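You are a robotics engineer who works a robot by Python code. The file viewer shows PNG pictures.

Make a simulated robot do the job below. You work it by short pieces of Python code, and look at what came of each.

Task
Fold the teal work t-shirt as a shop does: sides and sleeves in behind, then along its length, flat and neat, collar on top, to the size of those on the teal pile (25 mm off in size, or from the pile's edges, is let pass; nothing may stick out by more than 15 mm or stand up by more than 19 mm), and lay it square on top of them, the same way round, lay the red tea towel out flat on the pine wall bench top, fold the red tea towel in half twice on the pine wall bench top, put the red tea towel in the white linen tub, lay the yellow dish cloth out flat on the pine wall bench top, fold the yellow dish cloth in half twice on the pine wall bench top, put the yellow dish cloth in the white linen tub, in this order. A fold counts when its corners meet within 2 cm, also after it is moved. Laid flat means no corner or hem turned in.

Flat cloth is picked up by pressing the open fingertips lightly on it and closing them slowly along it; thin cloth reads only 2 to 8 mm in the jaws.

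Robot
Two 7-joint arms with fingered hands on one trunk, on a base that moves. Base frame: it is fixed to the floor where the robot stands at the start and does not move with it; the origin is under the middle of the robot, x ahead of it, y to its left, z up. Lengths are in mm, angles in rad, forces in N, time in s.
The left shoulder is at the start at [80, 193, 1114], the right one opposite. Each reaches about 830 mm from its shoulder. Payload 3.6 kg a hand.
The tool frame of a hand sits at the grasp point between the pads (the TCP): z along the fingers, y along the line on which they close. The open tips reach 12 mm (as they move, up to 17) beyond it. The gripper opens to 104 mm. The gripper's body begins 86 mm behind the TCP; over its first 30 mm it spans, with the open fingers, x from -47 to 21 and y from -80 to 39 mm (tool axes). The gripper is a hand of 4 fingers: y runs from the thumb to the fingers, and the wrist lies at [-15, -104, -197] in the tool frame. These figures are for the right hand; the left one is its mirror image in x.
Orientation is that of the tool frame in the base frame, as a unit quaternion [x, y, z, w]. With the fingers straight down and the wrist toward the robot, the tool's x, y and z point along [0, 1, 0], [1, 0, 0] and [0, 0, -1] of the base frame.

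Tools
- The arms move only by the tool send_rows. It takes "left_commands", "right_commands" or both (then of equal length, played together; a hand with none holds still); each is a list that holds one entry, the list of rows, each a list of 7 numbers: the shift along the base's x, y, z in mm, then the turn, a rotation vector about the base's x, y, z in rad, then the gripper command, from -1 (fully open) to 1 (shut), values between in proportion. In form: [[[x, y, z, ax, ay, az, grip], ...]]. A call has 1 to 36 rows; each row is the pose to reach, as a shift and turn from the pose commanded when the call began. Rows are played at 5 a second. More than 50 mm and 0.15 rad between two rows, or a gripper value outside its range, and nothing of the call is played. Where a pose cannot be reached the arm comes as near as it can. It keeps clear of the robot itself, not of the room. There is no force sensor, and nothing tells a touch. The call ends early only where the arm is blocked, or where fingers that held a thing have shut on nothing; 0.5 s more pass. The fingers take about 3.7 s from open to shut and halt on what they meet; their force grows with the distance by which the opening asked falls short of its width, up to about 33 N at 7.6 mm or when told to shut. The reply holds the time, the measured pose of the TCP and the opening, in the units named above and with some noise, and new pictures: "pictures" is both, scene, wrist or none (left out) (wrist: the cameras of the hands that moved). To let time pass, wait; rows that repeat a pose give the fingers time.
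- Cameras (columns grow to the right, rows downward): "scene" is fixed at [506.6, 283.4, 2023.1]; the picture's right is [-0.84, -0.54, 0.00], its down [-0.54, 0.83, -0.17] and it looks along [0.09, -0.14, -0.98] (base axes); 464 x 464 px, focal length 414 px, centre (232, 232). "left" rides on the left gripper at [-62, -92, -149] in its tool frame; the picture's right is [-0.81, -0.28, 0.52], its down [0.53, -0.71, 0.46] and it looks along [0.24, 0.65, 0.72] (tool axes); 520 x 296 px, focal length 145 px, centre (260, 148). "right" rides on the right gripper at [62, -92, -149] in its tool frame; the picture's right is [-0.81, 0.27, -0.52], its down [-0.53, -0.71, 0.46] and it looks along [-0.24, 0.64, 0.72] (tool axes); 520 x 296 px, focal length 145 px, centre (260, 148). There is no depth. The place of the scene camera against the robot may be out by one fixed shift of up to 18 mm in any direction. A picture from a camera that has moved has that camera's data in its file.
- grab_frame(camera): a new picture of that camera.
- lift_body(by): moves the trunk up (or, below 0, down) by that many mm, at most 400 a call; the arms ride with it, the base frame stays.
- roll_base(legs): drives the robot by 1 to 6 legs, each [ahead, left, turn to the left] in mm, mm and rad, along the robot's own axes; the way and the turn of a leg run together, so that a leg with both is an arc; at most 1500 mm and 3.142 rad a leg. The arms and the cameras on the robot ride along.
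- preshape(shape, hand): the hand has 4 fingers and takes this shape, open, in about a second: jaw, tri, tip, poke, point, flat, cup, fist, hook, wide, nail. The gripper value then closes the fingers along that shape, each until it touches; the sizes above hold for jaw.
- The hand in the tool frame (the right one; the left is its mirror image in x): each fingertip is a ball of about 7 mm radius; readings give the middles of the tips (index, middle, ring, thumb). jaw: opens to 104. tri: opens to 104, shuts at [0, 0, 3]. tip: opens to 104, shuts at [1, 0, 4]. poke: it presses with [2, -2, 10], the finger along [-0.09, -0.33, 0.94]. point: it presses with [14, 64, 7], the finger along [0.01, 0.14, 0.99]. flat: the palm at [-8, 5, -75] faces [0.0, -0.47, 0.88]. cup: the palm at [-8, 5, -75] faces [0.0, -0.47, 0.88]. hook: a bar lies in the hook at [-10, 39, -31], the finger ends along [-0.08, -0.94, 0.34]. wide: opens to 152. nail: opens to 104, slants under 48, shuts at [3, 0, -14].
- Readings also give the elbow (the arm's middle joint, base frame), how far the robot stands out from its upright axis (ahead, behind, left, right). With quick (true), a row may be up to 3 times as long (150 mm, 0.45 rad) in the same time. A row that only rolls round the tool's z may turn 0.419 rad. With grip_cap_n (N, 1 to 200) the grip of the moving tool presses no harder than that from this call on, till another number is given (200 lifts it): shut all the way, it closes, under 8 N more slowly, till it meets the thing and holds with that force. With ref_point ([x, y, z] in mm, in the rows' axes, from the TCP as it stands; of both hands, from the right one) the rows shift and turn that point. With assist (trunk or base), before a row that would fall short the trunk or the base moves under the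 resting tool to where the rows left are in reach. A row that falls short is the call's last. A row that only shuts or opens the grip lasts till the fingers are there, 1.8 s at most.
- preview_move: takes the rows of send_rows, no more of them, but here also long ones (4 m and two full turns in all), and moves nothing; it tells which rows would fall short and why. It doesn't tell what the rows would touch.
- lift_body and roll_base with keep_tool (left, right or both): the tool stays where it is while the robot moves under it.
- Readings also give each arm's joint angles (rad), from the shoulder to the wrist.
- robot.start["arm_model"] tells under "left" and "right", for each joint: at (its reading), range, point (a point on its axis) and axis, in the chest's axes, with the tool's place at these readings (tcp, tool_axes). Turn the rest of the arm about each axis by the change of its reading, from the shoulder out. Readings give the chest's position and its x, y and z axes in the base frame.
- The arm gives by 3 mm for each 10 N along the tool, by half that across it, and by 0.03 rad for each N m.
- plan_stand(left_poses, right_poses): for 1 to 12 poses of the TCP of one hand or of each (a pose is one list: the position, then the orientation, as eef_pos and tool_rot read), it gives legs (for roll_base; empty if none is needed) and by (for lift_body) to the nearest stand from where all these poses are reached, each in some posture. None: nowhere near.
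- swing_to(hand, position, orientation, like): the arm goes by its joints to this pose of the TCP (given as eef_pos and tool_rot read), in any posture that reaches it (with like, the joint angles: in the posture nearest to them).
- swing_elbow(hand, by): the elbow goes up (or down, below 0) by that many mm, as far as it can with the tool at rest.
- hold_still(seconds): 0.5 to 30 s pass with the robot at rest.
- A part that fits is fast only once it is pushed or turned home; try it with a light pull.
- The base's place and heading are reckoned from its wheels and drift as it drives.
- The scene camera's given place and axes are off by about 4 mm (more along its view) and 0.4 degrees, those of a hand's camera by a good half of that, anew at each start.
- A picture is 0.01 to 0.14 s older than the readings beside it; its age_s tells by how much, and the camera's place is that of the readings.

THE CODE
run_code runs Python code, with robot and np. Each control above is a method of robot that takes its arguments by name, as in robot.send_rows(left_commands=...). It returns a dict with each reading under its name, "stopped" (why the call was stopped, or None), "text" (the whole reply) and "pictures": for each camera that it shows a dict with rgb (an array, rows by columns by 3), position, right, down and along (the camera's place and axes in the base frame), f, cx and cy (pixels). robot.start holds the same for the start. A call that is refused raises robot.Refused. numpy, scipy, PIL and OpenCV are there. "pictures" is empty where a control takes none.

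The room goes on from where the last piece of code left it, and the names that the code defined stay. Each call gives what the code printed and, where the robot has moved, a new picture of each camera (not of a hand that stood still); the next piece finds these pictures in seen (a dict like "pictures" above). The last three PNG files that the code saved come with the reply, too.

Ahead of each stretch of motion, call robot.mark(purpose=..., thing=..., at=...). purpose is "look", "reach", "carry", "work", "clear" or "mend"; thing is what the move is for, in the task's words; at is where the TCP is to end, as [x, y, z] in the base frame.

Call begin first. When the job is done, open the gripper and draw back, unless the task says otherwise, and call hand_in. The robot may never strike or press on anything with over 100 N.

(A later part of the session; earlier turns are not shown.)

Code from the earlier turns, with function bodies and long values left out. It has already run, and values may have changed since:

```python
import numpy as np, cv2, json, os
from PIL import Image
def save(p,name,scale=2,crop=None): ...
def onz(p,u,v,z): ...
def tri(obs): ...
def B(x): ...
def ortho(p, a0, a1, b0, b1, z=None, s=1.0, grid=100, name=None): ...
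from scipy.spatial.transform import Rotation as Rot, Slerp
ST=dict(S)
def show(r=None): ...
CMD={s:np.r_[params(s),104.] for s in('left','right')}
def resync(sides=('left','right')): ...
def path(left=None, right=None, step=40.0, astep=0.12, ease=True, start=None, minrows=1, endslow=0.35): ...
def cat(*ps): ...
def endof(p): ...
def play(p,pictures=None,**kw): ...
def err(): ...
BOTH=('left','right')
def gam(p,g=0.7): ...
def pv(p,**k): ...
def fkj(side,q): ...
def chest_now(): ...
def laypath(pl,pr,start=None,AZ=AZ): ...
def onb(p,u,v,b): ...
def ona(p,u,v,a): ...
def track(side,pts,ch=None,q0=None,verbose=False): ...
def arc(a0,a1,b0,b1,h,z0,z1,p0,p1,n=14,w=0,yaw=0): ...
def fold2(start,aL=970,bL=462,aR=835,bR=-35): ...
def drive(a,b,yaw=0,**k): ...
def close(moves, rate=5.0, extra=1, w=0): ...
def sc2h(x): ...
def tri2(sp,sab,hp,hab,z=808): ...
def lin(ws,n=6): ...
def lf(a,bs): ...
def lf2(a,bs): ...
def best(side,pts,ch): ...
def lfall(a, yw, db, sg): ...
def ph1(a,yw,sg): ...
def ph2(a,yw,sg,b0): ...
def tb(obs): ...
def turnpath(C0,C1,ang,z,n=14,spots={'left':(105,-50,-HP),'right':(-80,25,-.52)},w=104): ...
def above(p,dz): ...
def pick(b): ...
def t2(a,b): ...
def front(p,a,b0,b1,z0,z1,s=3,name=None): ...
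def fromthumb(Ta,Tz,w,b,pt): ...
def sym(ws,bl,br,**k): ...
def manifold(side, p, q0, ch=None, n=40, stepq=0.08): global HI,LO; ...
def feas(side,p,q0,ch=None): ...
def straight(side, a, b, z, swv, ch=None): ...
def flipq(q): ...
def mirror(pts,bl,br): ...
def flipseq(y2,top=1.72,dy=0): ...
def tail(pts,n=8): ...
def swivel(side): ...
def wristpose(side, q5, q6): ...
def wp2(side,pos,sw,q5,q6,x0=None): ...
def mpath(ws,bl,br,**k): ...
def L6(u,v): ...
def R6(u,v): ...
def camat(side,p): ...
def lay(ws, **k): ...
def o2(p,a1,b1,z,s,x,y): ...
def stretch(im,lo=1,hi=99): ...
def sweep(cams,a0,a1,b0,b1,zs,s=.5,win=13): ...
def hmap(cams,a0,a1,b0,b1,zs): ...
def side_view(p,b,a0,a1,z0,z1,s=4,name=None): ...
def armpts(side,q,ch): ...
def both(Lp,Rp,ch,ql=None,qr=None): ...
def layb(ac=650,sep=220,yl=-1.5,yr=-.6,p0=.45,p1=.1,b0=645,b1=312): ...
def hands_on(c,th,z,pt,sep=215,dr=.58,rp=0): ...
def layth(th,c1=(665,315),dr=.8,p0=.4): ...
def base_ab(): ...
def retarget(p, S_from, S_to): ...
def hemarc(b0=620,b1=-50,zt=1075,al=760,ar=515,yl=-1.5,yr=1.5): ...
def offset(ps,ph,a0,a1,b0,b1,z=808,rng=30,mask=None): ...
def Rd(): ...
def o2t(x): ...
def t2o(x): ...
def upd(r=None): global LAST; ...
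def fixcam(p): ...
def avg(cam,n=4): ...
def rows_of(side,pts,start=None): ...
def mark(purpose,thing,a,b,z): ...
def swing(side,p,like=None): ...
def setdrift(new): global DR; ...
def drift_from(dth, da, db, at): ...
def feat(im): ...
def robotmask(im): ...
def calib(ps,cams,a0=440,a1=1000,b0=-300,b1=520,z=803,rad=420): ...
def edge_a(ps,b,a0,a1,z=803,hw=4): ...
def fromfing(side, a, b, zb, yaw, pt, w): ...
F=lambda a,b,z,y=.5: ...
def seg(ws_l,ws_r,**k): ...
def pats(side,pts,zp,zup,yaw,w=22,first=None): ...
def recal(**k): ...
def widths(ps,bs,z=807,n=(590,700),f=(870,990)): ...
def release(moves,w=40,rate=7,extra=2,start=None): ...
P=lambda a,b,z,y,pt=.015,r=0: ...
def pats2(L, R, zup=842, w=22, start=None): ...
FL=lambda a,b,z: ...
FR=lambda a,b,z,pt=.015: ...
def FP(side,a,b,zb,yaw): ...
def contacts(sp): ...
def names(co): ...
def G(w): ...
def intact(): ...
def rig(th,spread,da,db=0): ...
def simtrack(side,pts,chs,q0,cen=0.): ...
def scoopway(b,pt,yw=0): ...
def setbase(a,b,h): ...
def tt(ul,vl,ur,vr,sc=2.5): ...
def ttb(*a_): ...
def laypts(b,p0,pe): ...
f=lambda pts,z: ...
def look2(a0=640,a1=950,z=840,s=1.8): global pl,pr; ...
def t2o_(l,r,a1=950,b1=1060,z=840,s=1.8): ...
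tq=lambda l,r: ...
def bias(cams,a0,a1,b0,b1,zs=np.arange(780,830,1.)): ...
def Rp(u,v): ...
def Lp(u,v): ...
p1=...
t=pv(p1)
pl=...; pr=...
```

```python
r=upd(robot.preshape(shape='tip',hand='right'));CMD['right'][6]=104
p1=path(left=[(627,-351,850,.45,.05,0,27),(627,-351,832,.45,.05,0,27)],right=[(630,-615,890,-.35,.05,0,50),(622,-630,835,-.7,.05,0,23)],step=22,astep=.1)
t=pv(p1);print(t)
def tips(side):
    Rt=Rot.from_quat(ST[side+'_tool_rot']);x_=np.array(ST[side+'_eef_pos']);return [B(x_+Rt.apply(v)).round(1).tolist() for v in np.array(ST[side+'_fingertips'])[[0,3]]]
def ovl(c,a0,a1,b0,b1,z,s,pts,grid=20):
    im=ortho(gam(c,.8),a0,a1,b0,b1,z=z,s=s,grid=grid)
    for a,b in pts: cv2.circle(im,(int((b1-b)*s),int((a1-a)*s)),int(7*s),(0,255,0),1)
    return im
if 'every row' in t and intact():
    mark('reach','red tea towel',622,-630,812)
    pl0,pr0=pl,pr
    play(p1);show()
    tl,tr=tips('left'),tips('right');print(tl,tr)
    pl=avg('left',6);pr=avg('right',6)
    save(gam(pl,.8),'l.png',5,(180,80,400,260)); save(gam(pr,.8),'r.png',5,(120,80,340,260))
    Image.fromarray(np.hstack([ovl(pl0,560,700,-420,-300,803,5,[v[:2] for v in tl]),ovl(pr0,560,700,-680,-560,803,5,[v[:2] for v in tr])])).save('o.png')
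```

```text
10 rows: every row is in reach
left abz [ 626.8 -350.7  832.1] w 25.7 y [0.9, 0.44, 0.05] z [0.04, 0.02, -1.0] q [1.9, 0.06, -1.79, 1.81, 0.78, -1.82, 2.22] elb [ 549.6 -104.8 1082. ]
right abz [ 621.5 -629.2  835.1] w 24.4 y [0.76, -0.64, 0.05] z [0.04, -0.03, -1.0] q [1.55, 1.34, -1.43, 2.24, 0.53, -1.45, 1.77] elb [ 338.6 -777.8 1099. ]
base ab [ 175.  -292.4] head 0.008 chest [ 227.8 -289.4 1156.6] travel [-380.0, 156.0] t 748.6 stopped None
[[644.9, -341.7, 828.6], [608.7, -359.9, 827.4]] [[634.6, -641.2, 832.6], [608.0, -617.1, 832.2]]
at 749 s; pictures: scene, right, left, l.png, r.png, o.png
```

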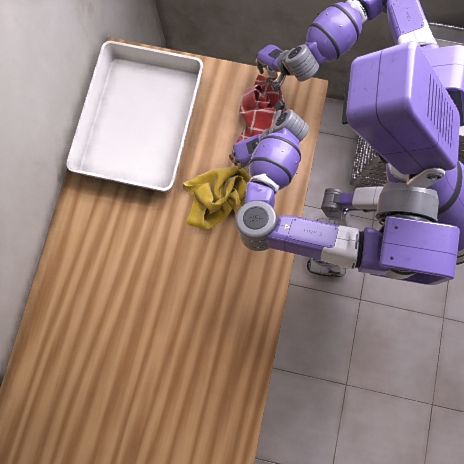

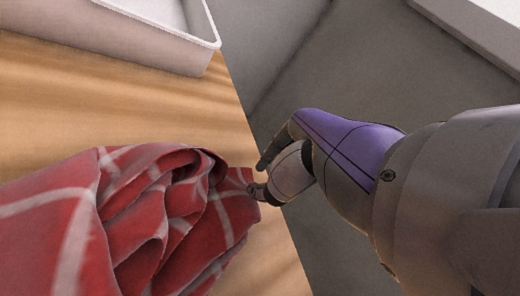

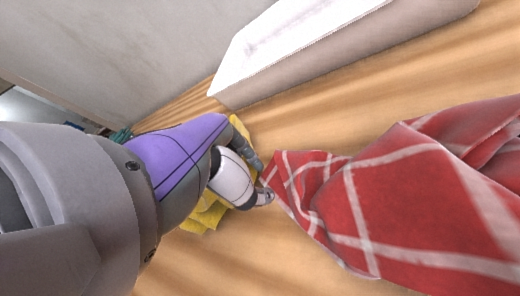

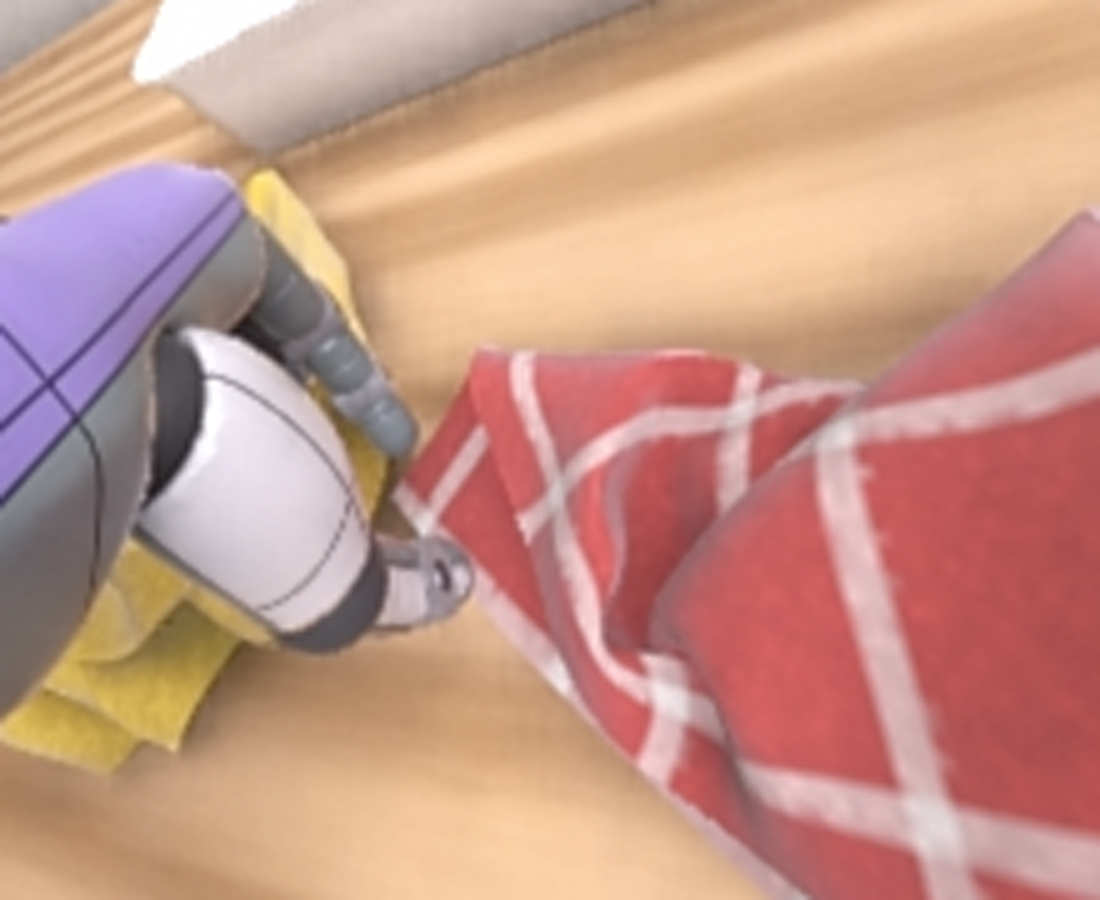

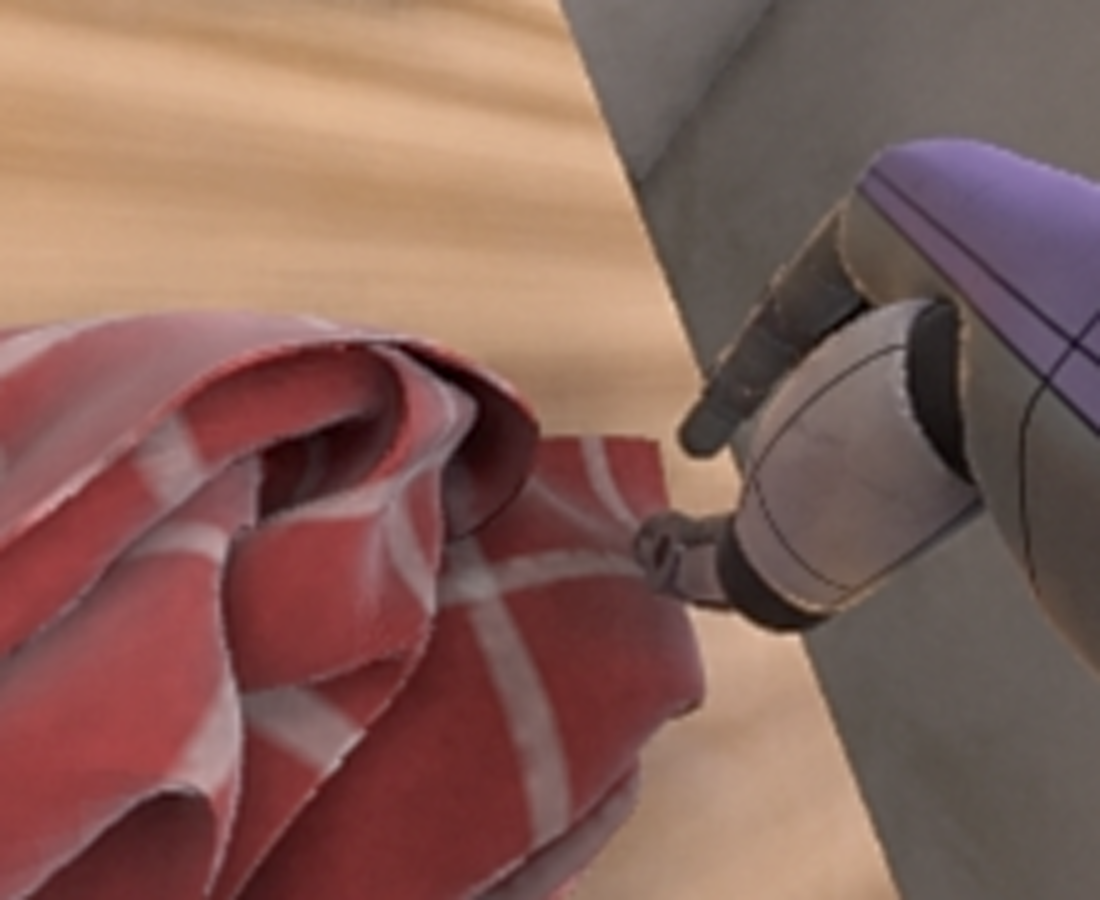

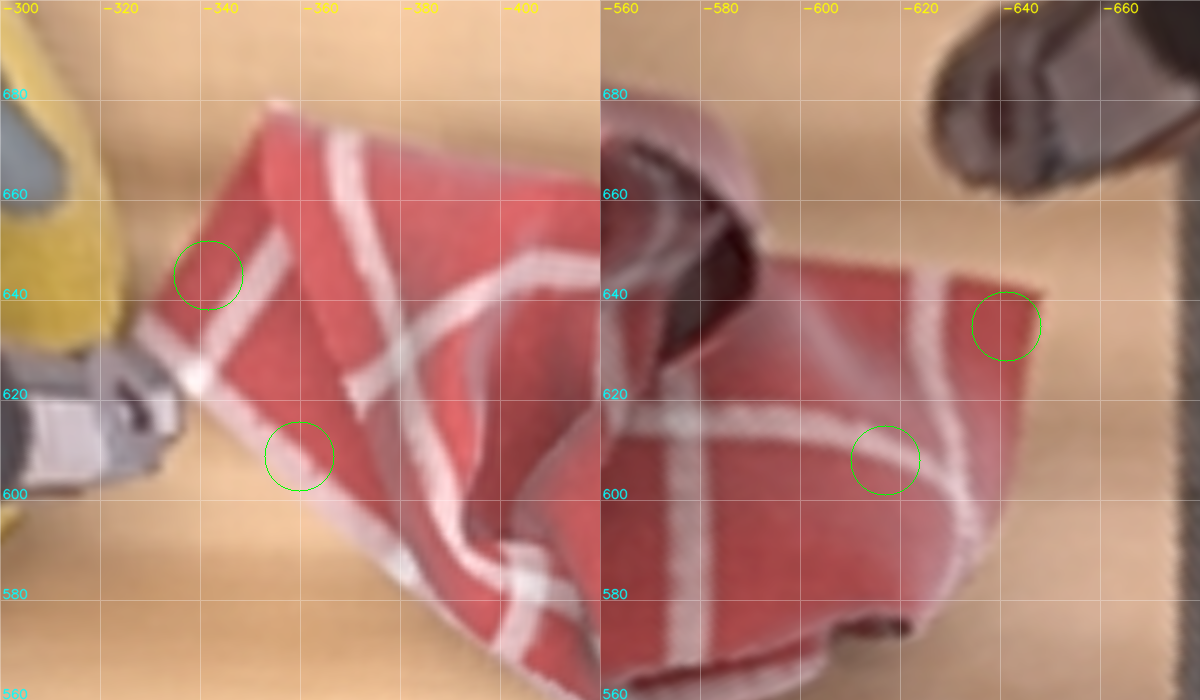

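```python
def gather(sides,rate=4,extra=2,cap=16,inner='thumb',dz=0,k=1.):
    mv={}
    for s in sides:
        c=CMD[s];sg=-1 if (inner[s] if isinstance(inner,dict) else inner)=='thumb' else 1;d=sg*(c[6]/2-1)*k
        mv[s]=dict(a=c[0]+d*np.cos(c[3]),b=c[1]+d*np.sin(c[3]),z=c[2]+dz)
    return play(close(mv,rate=rate,extra=extra),grip_cap_n=cap)
p1=path(left=[dict(a=628.7,b=-352.5,z=822,yaw=.55),dict(z=811.3)],right=[dict(a=621.5,b=-629,z=822),dict(z=811.3)],step=10)
play(p1);err()
gather(BOTH);err()
p2=path(left=[dict(z=850)],right=[dict(z=850)],step=12)
mark('carry','red tea towel',600,-300,1050)
play(p2);show()
pl=avg('left',4);pr=avg('right',4)
save(gam(pl,.8),'l.png',5,(180,80,400,260)); save(gam(pr,.8),'r.png',5,(120,80,340,260))
```

```text
left cmd [ 628.7 -352.5  811.3] [0.55, 0.05, 0.0] err [-0.6 -0.2  2.8] [-0.003, -0.002, -0.001] w 26.3 tips [[0.2, 20.0, 4.5], [8.7, -4.3, -46.6], [24.5, -6.5, -54.6], [-0.4, -20.5, 3.7]]
right cmd [ 621.5 -629.   811.3] [-0.7, 0.05, 0.0] err [-0.   0.9  2.5] [0.001, 0.003, 0.004] w 19.5 tips [[0.4, 18.0, 4.1], [-8.4, -3.5, -46.6], [-24.9, -7.6, -54.4], [-0.1, -19.6, 3.2]]
left cmd [ 618.  -359.   811.3] [0.55, 0.05, 0.0] err [-0.9 -1.1  2.9] [-0.003, -0.001, -0.004] w 0.0 tips [[-1.8, 6.2, 5.2], [8.7, -4.3, -46.6], [24.5, -6.5, -54.6], [0.5, -4.5, 3.9]]
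right cmd [ 613.5 -622.2  811.3] [-0.7, 0.05, 0.0] err [-0.6  0.6  2.1] [0.001, 0.004, 0.003] w 0.0 tips [[1.2, 5.4, 5.0], [-8.4, -3.5, -46.6], [-24.9, -7.6, -54.4], [-0.2, -5.5, 4.1]]
STOPPED stopped in row 1 (right hand): the held thing left the tool; the commanded pose is now the measured one
time_s: 752.7
left_eef_pos: [679.5, -163.4, 813.6]
left_tool_rot: [0.366, 0.93, 0.023, 0.009]
left_gripper_width: 0.0
left_shape: tip
left_fingertips: [[-2.6, 3.5, 3.8], [8.8, -3.1, -50.4], [24.8, -7.1, -59.4], [2.4, -4.4, 2.9]]
left_joint angles: [1.847, -0.009, -1.805, 1.73, 0.784, -1.868, 2.3]
left_elbow: [545.0, 43.0, 1066.0]
right_eef_pos: [745.3, -417.2, 813.1]
right_tool_rot: [0.84, 0.542, 0.015, 0.022]
right_gripper_width: 0.0
right_shape: tip
right_fingertips: [[1.7, 5.6, 2.9], [-8.7, -3.4, -48.6], [-24.9, -7.6, -56.9], [-1.5, -4.7, 2.8]]
right_joint angles: [1.492, 1.311, -1.454, 2.244, 0.459, -1.447, 1.827]
right_elbow: [526.0, -637.9, 1090.0]
left joints allow a turn about the tool's z of: [1.92, -0.698]
right joints allow a turn about the tool's z of: [1.396, -1.047]
trunk travel left (down, up): [-381.0, 155.0]
robot x, y, heading: [235.1, -218.8, 0.282]
stands out: [490.0, 260.0, 260.0, 550.0]
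chest position: [284.9, -201.7, 1157.3]
chest axes: [[0.8339, 0.2438, -0.4951], [-0.2806, 0.9598, 0.0], [0.4752, 0.139, 0.8688]]
stopped in row 1 (right hand): the held thing left the tool; the commanded pose is now the measured one
left abz [ 617.8 -359.2  813.6] w 0.0 y [0.85, 0.52, 0.05] z [0.04, 0.03, -1.0] q [1.85, -0.01, -1.8, 1.73, 0.78, -1.87, 2.3] elb [ 544.2 -124.1 1066. ]
right abz [ 612.5 -621.3  813.1] w 0.0 y [0.76, -0.64, 0.05] z [0.04, -0.03, -1.0] q [1.49, 1.31, -1.45, 2.24, 0.46, -1.45, 1.83] elb [ 341.6 -774.4 1090. ]
base ab [ 175.  -292.3] head 0.008 chest [ 227.6 -289.3 1157.3] travel [-381.0, 155.0] t 752.7 stopped stopped in row 1 (right hand): the held thing left the tool; the commanded pose is now the measured one
at 753 s; pictures: scene, right, left, l.png, r.png
```

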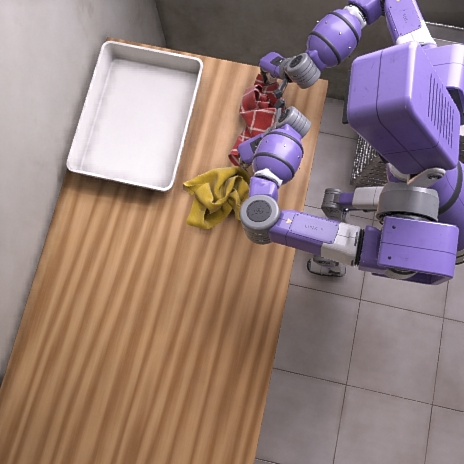

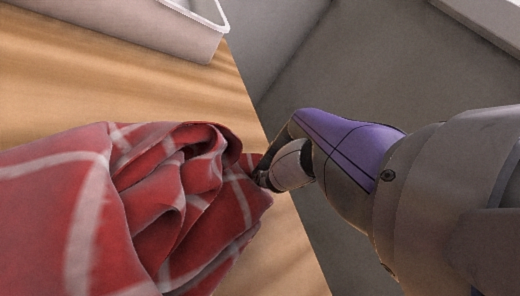

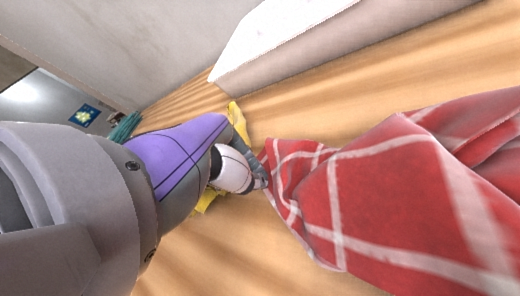

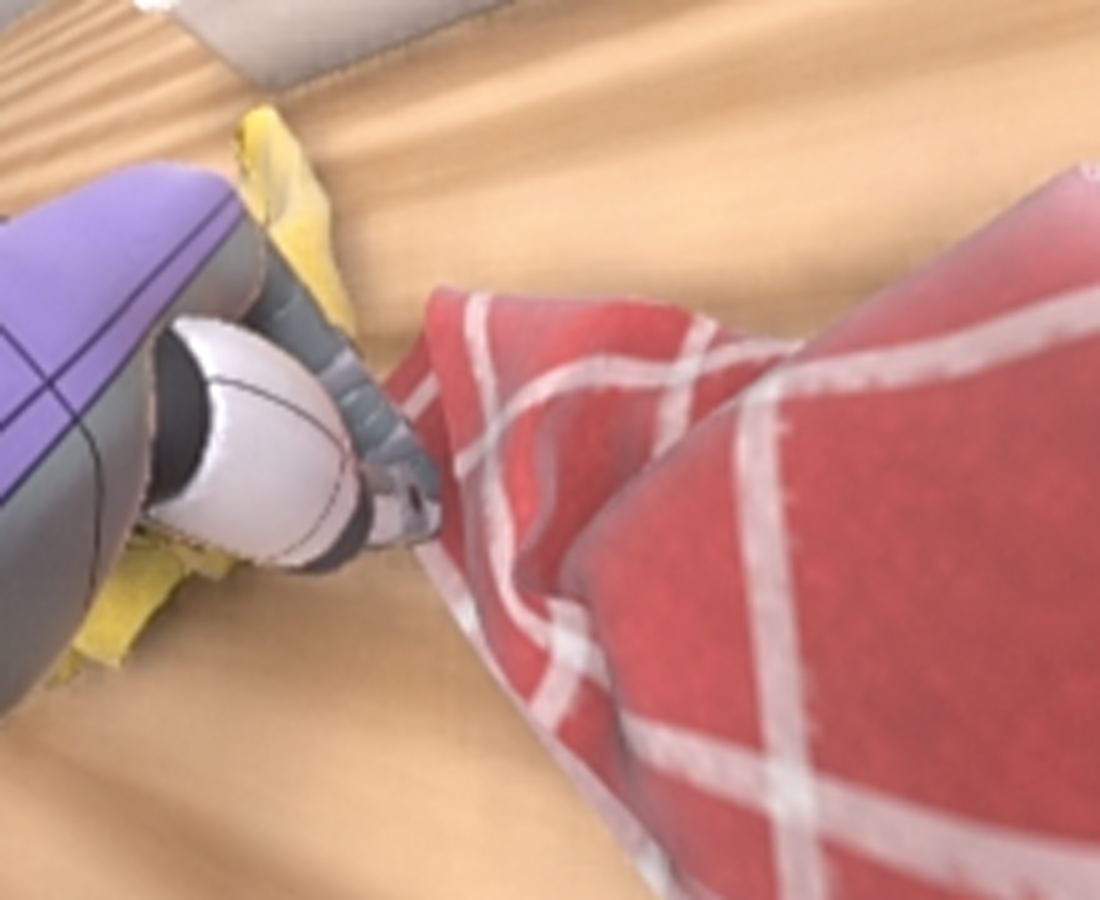

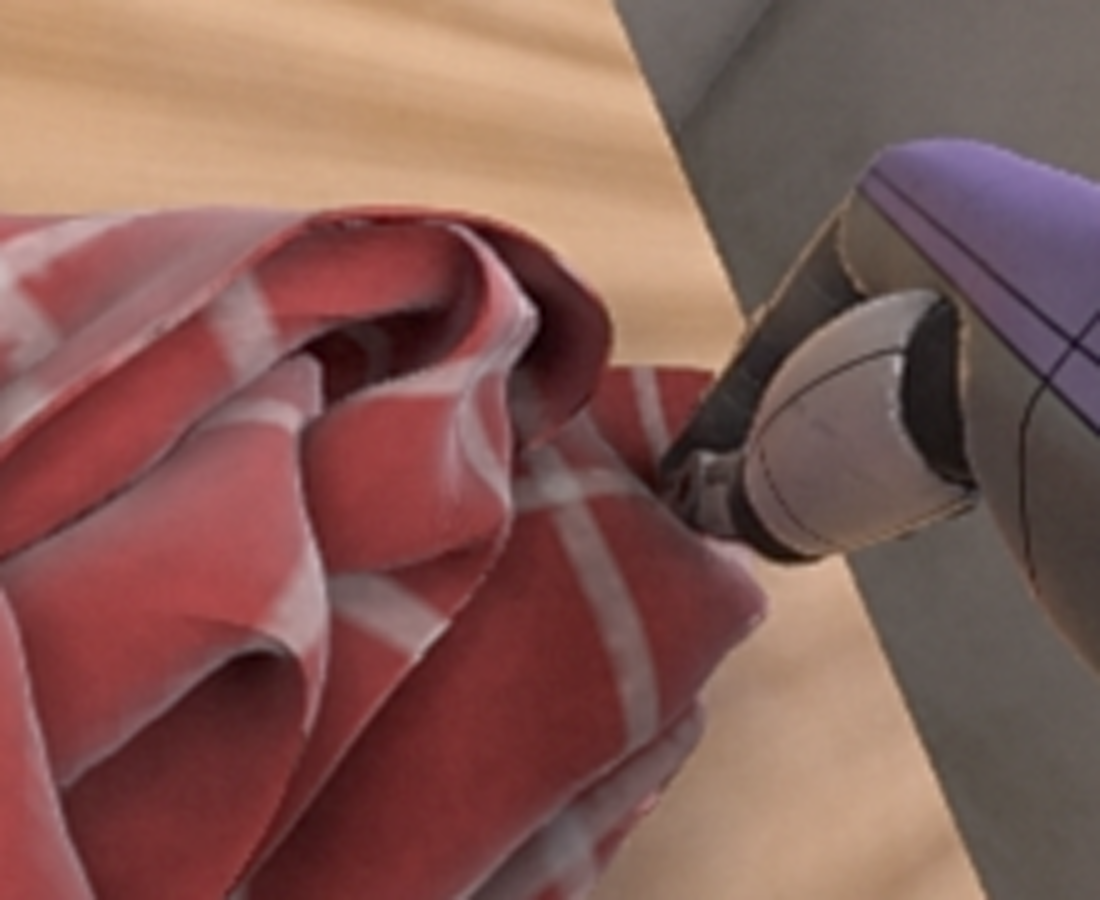

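```python
for s in BOTH: CMD[s][6]=0
mark('mend','red tea towel',628,-353,811)
p1=path(left=[dict(a=622,b=-356.5,z=824,pitch=.02,w=12),dict(a=628.3,b=-353.3,z=825,pitch=-.015,w=30)],right=[dict(a=615,b=-624,z=826,pitch=.02,w=12),dict(a=617.5,b=-626,z=828,pitch=-.015,w=30)],step=5,minrows=6)
p2=path(left=[dict(z=811.3)],right=[dict(z=811.3)],step=8,start=endof(p1))
play(cat(p1,p2));err();print(tips('left'),tips('right'))
mv={s:dict(a=CMD[s][0]-7*np.cos(CMD[s][3]),b=CMD[s][1]-7*np.sin(CMD[s][3])) for s in BOTH}
play(close(mv,rate=4,extra=0,w=15),grip_cap_n=16);err()
pl=avg('left',4);pr=avg('right',4)
save(gam(pl,.8),'l.png',8,(230,120,340,220)); save(gam(pr,.8),'r.png',8,(200,120,310,220))
```

```text
left cmd [ 628.3 -353.3  811.3] [0.55, -0.02, 0.0] err [ 0.5 -0.1  2.2] [0.003, 0.002, 0.001] w 30.4 tips [[0.5, 21.6, 4.0], [8.5, -3.9, -47.1], [24.4, -6.9, -55.9], [0.3, -22.4, 2.7]]
right cmd [ 617.5 -626.   811.3] [-0.7, -0.02, 0.0] err [-0.4 -0.7  1.1] [0.0, 0.002, 0.0] w 31.7 tips [[0.7, 21.7, 4.0], [-9.0, -4.3, -47.4], [-25.0, -7.3, -54.7], [0.6, -22.6, 3.0]]
[[646.9, -341.7, 809.2], [609.5, -364.9, 811.1]] [[634.1, -640.0, 808.1], [600.2, -611.6, 809.7]]
left cmd [ 622.3 -356.9  811.3] [0.55, -0.02, 0.0] err [0.3 0.2 1.3] [0.001, -0.001, 0.002] w 9.4 tips [[-1.1, 7.6, 3.3], [8.4, -3.7, -55.6], [25.2, -5.1, -62.4], [-0.3, -9.0, 2.3]]
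right cmd [ 612.1 -621.5  811.3] [-0.7, -0.02, 0.0] err [ 0.4 -0.2  0.3] [0.0, -0.001, -0.0] w 9.1 tips [[0.4, 9.2, 3.3], [-7.8, -2.4, -56.2], [-24.1, -4.6, -64.3], [-0.5, -7.7, 2.4]]
at 757 s; pictures: scene, right, left, l.png, r.png
```

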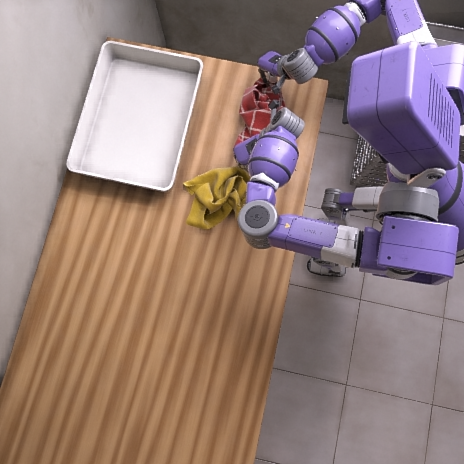

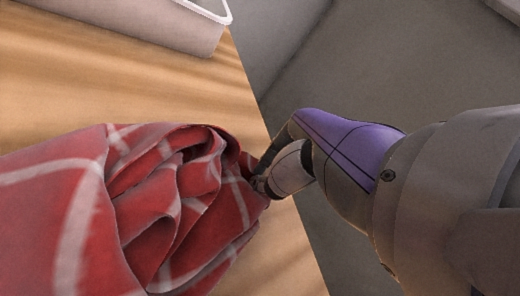

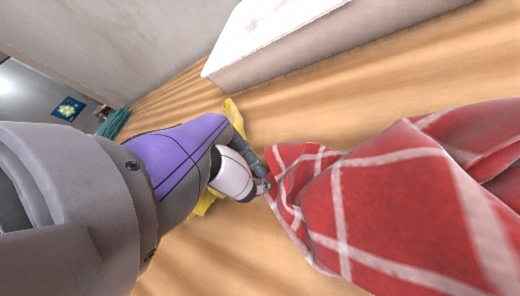

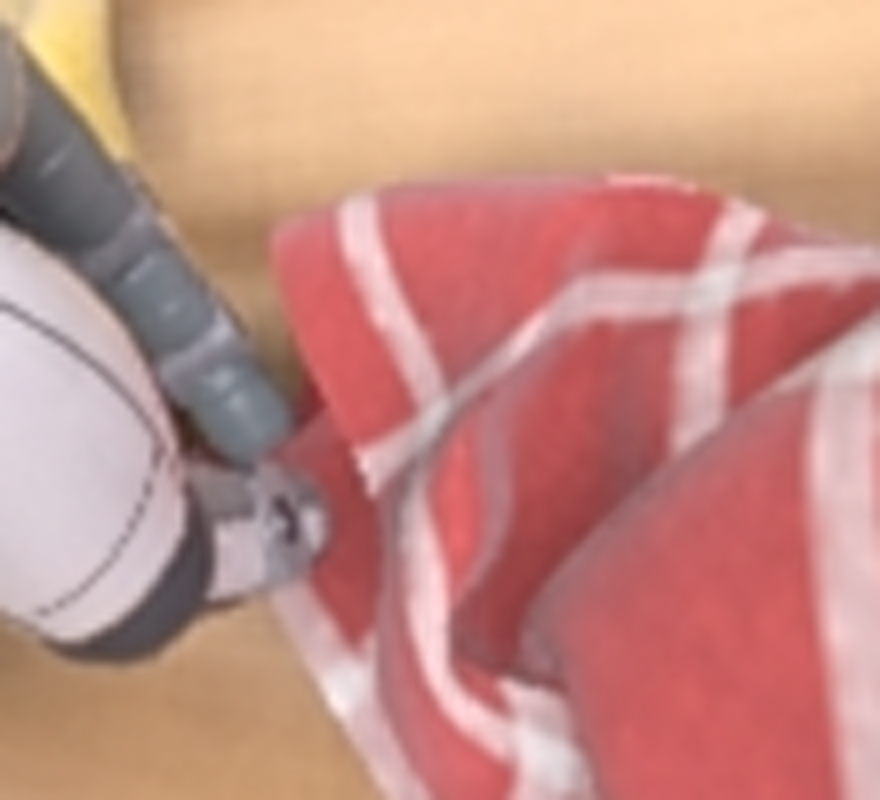

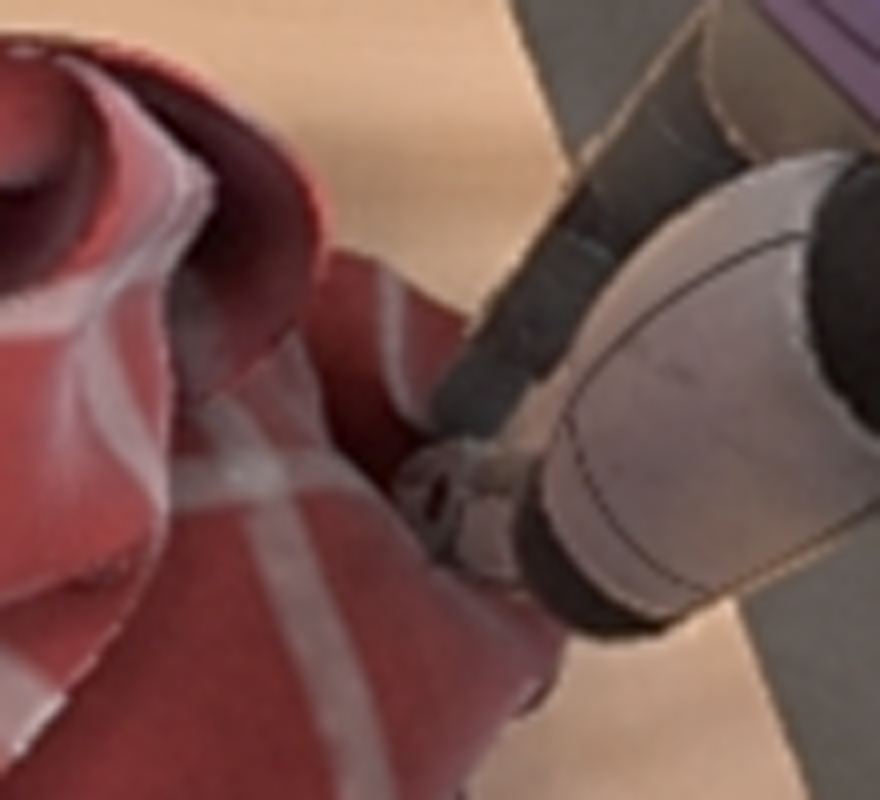

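```python
mv={s:dict(a=CMD[s][0]-4*np.cos(CMD[s][3]),b=CMD[s][1]-4*np.sin(CMD[s][3]),z=810.3) for s in BOTH}
play(close(mv,rate=4,extra=2,w=0),grip_cap_n=16);err()
p2=path(left=[dict(z=845)],right=[dict(z=845)],step=12)
mark('carry','red tea towel',600,-300,1050)
play(p2);show()
pl=avg('left',4);pr=avg('right',4)
save(gam(pl,.8),'l.png',5,(180,80,400,260)); save(gam(pr,.8),'r.png',5,(120,80,340,260))
```

```text
left cmd [ 618.9 -359.   810.3] [0.55, -0.02, 0.0] err [-0.2 -1.3  2. ] [-0.0, -0.001, -0.002] w 6.2 tips [[-0.4, 6.5, 3.4], [9.1, -1.9, -56.6], [25.0, -6.6, -63.5], [5.3, -6.0, 0.8]]
right cmd [ 609.1 -618.9  810.3] [-0.7, -0.02, 0.0] err [ 0.7 -0.4  0.8] [0.0, 0.002, 0.0] w 4.7 tips [[1.8, 6.7, 3.4], [-8.6, -3.2, -57.6], [-25.4, -6.4, -64.6], [-5.4, -3.0, 0.5]]
left abz [ 618.5 -358.9  844.5] w 5.5 y [0.85, 0.52, -0.02] z [-0.02, -0.01, -1.0] q [1.94, 0.02, -1.77, 1.77, 0.92, -1.84, 2.29] elb [ 551.7 -115.8 1096. ]
right abz [ 609.6 -619.2  845.3] w 3.6 y [0.77, -0.64, -0.02] z [-0.01, 0.01, -1.0] q [1.54, 1.35, -1.37, 2.27, 0.63, -1.47, 1.74] elb [ 335.2 -779.  1103. ]
base ab [ 175.  -292.4] head 0.008 chest [ 227.6 -289.3 1157.6] travel [-381.0, 155.0] t 760.5 stopped None
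at 761 s; pictures: scene, right, left, l.png, r.png
```

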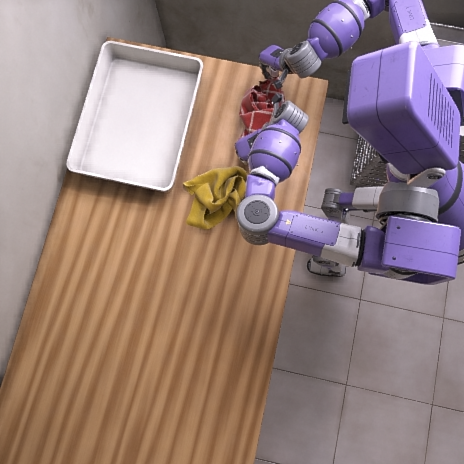

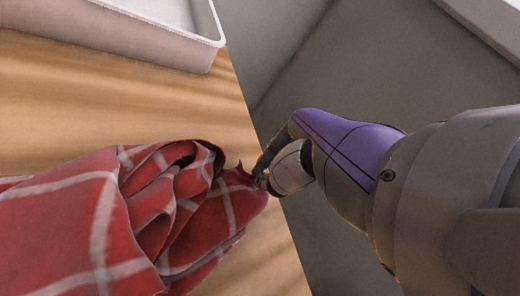

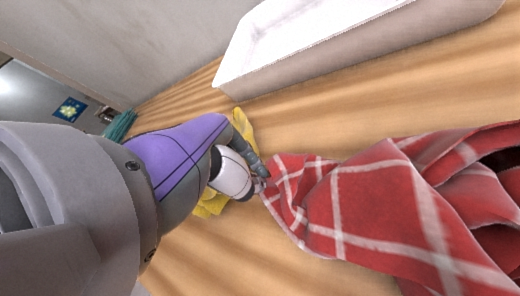

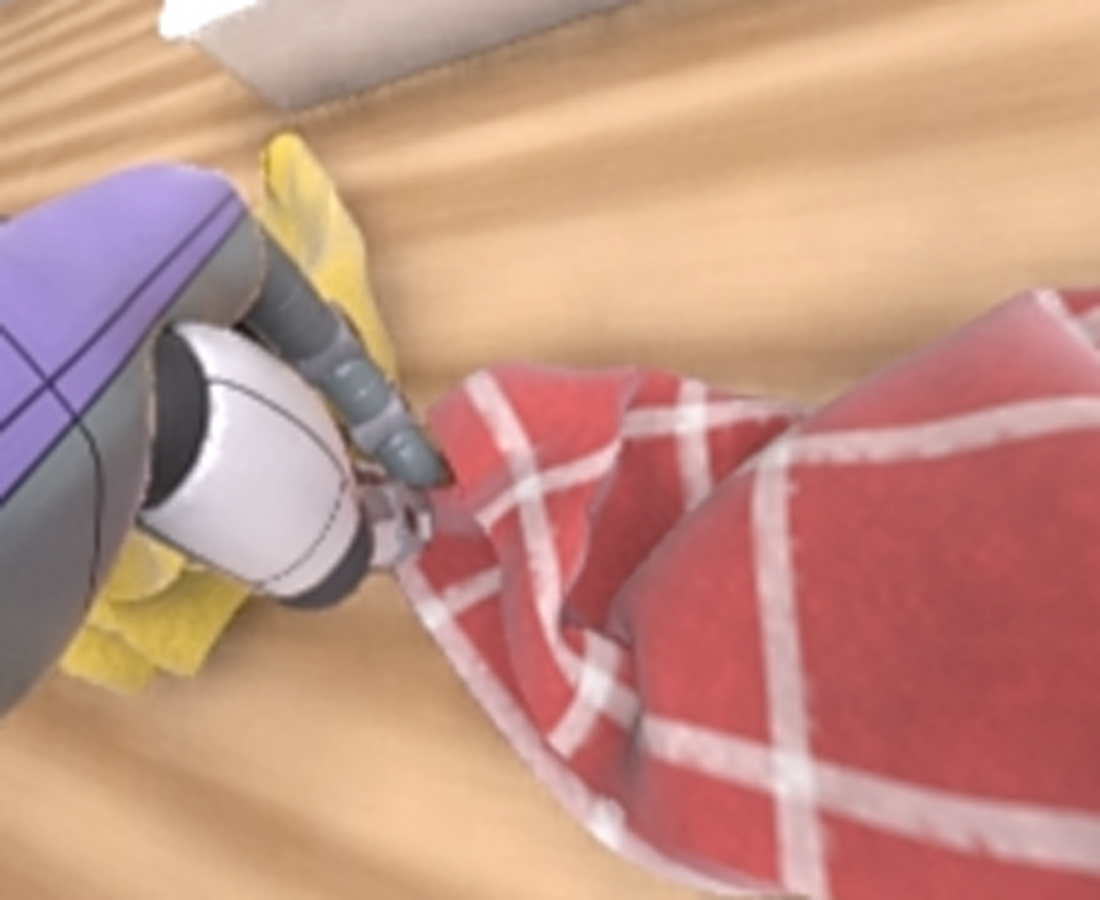

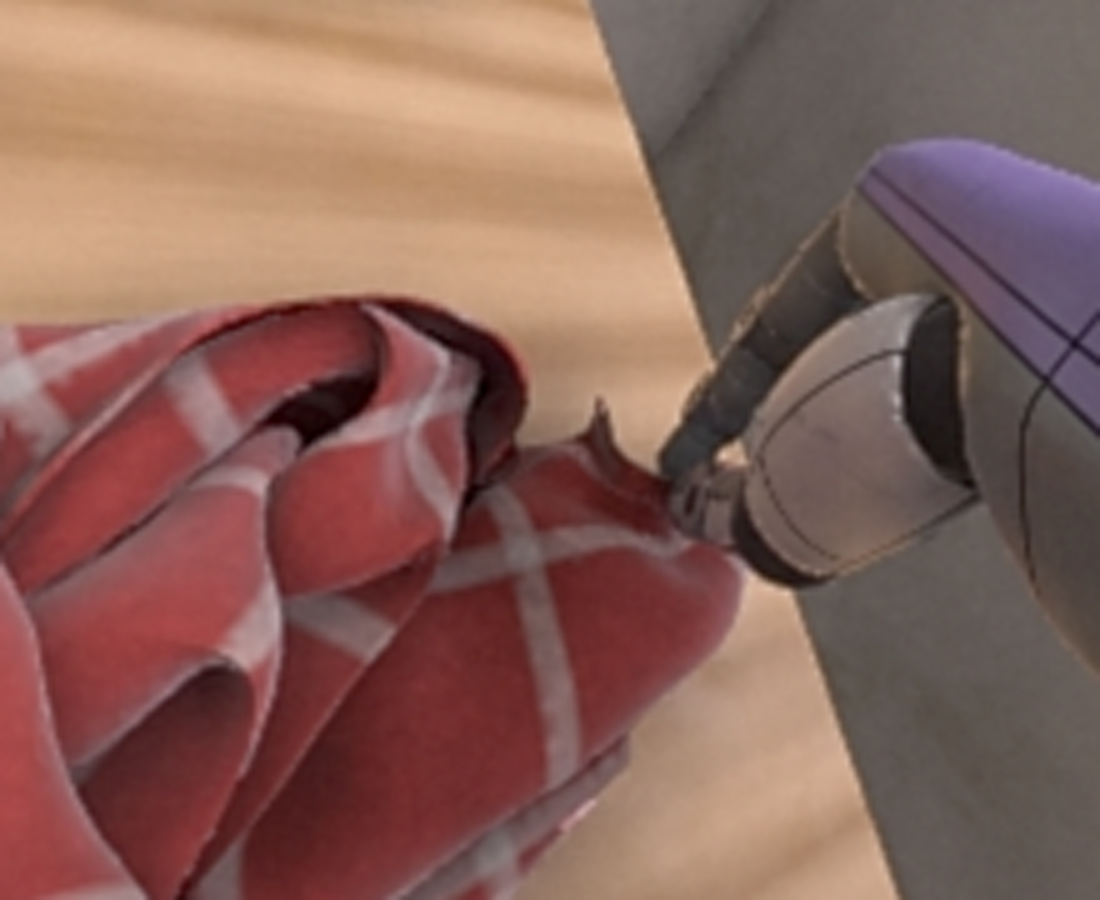

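```python
p2=path(left=[(625,-345,930,.35,0,0,0),(640,-270,1060,.05,.15,0,0)],right=[(615,-622,930,-.55,0,0,0),(640,-630,1060,-.35,.15,0,0)],step=28)
t=pv(p2);print(t)
if 'every row' in t and intact():
    play(p2,grip_cap_n=12);show();err()
    ps=avg('scene',4);pl=avg('left',4);pr=avg('right',4)
    save(gam(pl,.8),'l.png',2.5); save(gam(pr,.8),'r.png',2.5);save(ps,'s.png',4,(150,0,350,260))
```

```text
11 rows: every row is in reach
left abz [ 640.  -270.2 1060.2] w 4.9 y [0.99, 0.05, 0.15] z [0.15, 0.01, -0.99] q [2.39, 0.49, -1.53, 2.2, 1.1, -1.69, 1.71] elb [ 517.3   27.9 1233. ]
right abz [ 640.8 -630.6 1059.9] w 1.8 y [0.93, -0.34, 0.15] z [0.14, -0.05, -0.99] q [1.88, 1.46, -1.0, 2.28, 1.07, -1.53, 1.11] elb [ 311.6 -788.9 1151. ]
base ab [ 175.  -292.4] head 0.008 chest [ 227.7 -289.4 1157.1] travel [-381.0, 155.0] t 763.3 stopped None
left cmd [ 640. -270. 1060.] [0.05, 0.15, 0.0] err [ 0.  -0.2  0.2] [0.001, 0.002, -0.002] w 4.9 tips [[-3.2, 6.2, 2.4], [9.3, -3.0, -59.1], [24.5, -4.2, -66.7], [4.6, -6.0, 1.2]]
right cmd [ 640. -630. 1060.] [-0.35, 0.15, 0.0] err [ 0.8 -0.6 -0.1] [0.002, 0.0, -0.003] w 1.8 tips [[2.2, 4.5, 3.5], [-9.6, -3.8, -58.3], [-25.6, -4.4, -65.0], [-6.5, -2.8, 0.7]]
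at 764 s; pictures: scene, right, left, l.png, r.png, s.png
```

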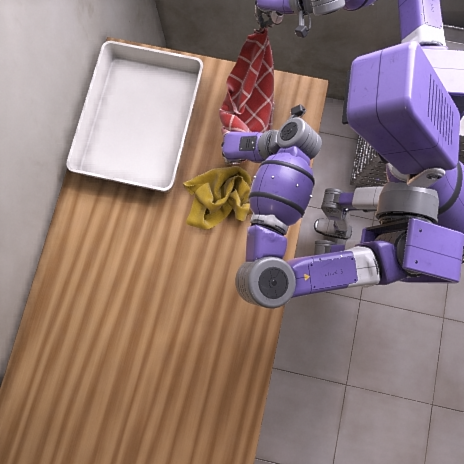

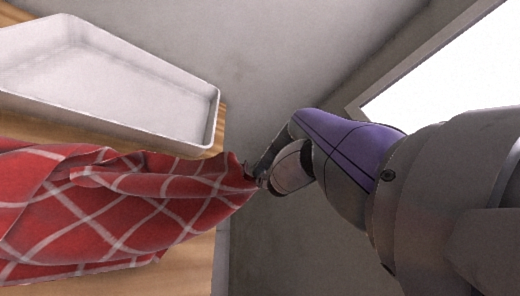

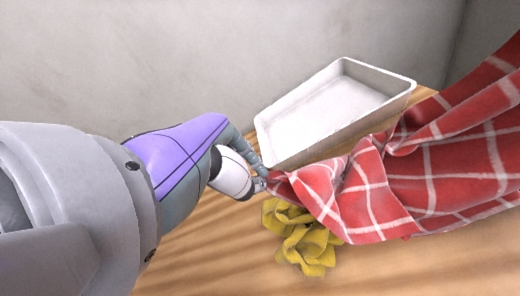

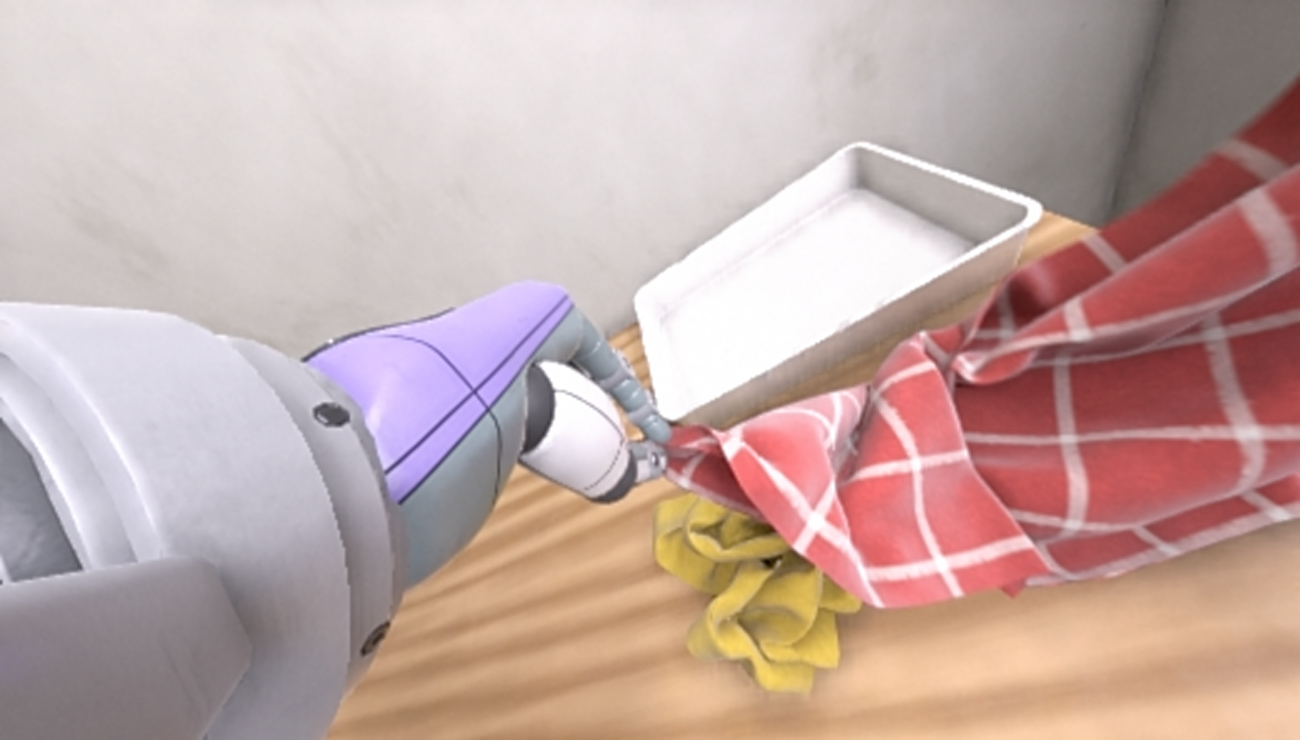

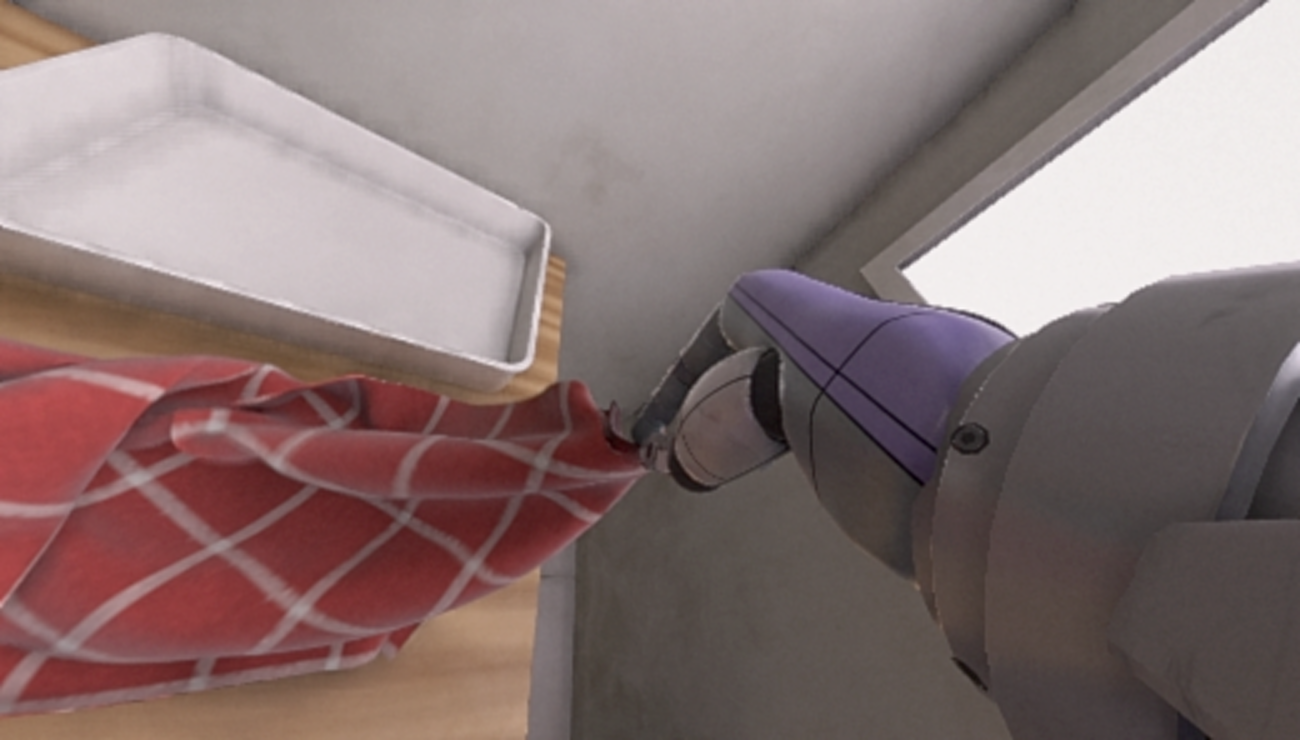

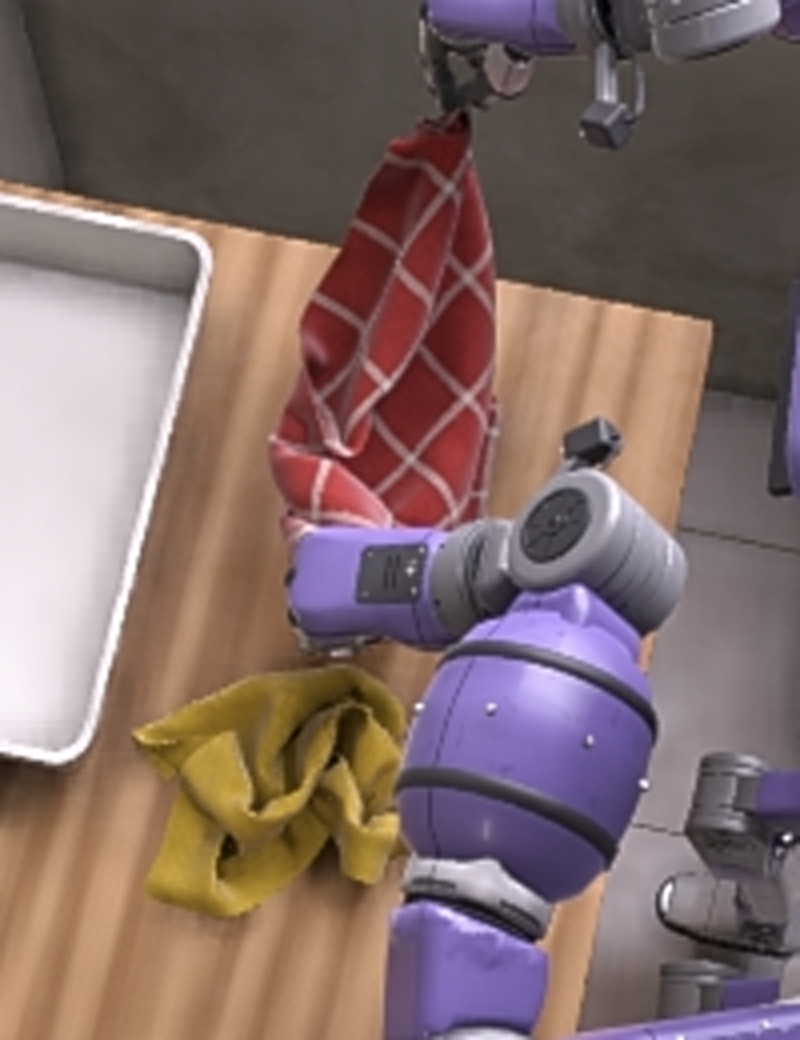

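```python
def t3(s=None,l=None,r=None,crop=(150,0),ss=4,hs=2.5):
    o=[]
    if s:o.append((ps,crop[0]+s[0]/ss,crop[1]+s[1]/ss))
    if l:o.append((pl,l[0]/hs,l[1]/hs))
    if r:o.append((pr,r[0]/hs,r[1]/hs))
    x_,e=tri(o);return B(x_).round().tolist(),e
print('knot',t3((342,455),(957,372),(175,435)))
print('cross',t3((410,462),(1245,438),(300,610)))
print('far top',t3((272,440),(922,335),None))
print('low tip',t3((497,400),None,(385,655)))
Image.fromarray(np.vstack([front(gam(c,.8),630,-700,-200,780,1100,s=2) for c in (pl,pr)])).save('o.png')
```

```text
knot ([672.0, -435.0, 928.0], [4.9, 3.1, 7.1])
cross ([610.0, -506.0, 855.0], [36.2, 30.0, 13.2])
far top ([732.0, -450.0, 901.0], [1.7, 1.7])
low tip ([576.0, -562.0, 810.0], [2.7, 2.7])
at 764 s; pictures: o.png
```

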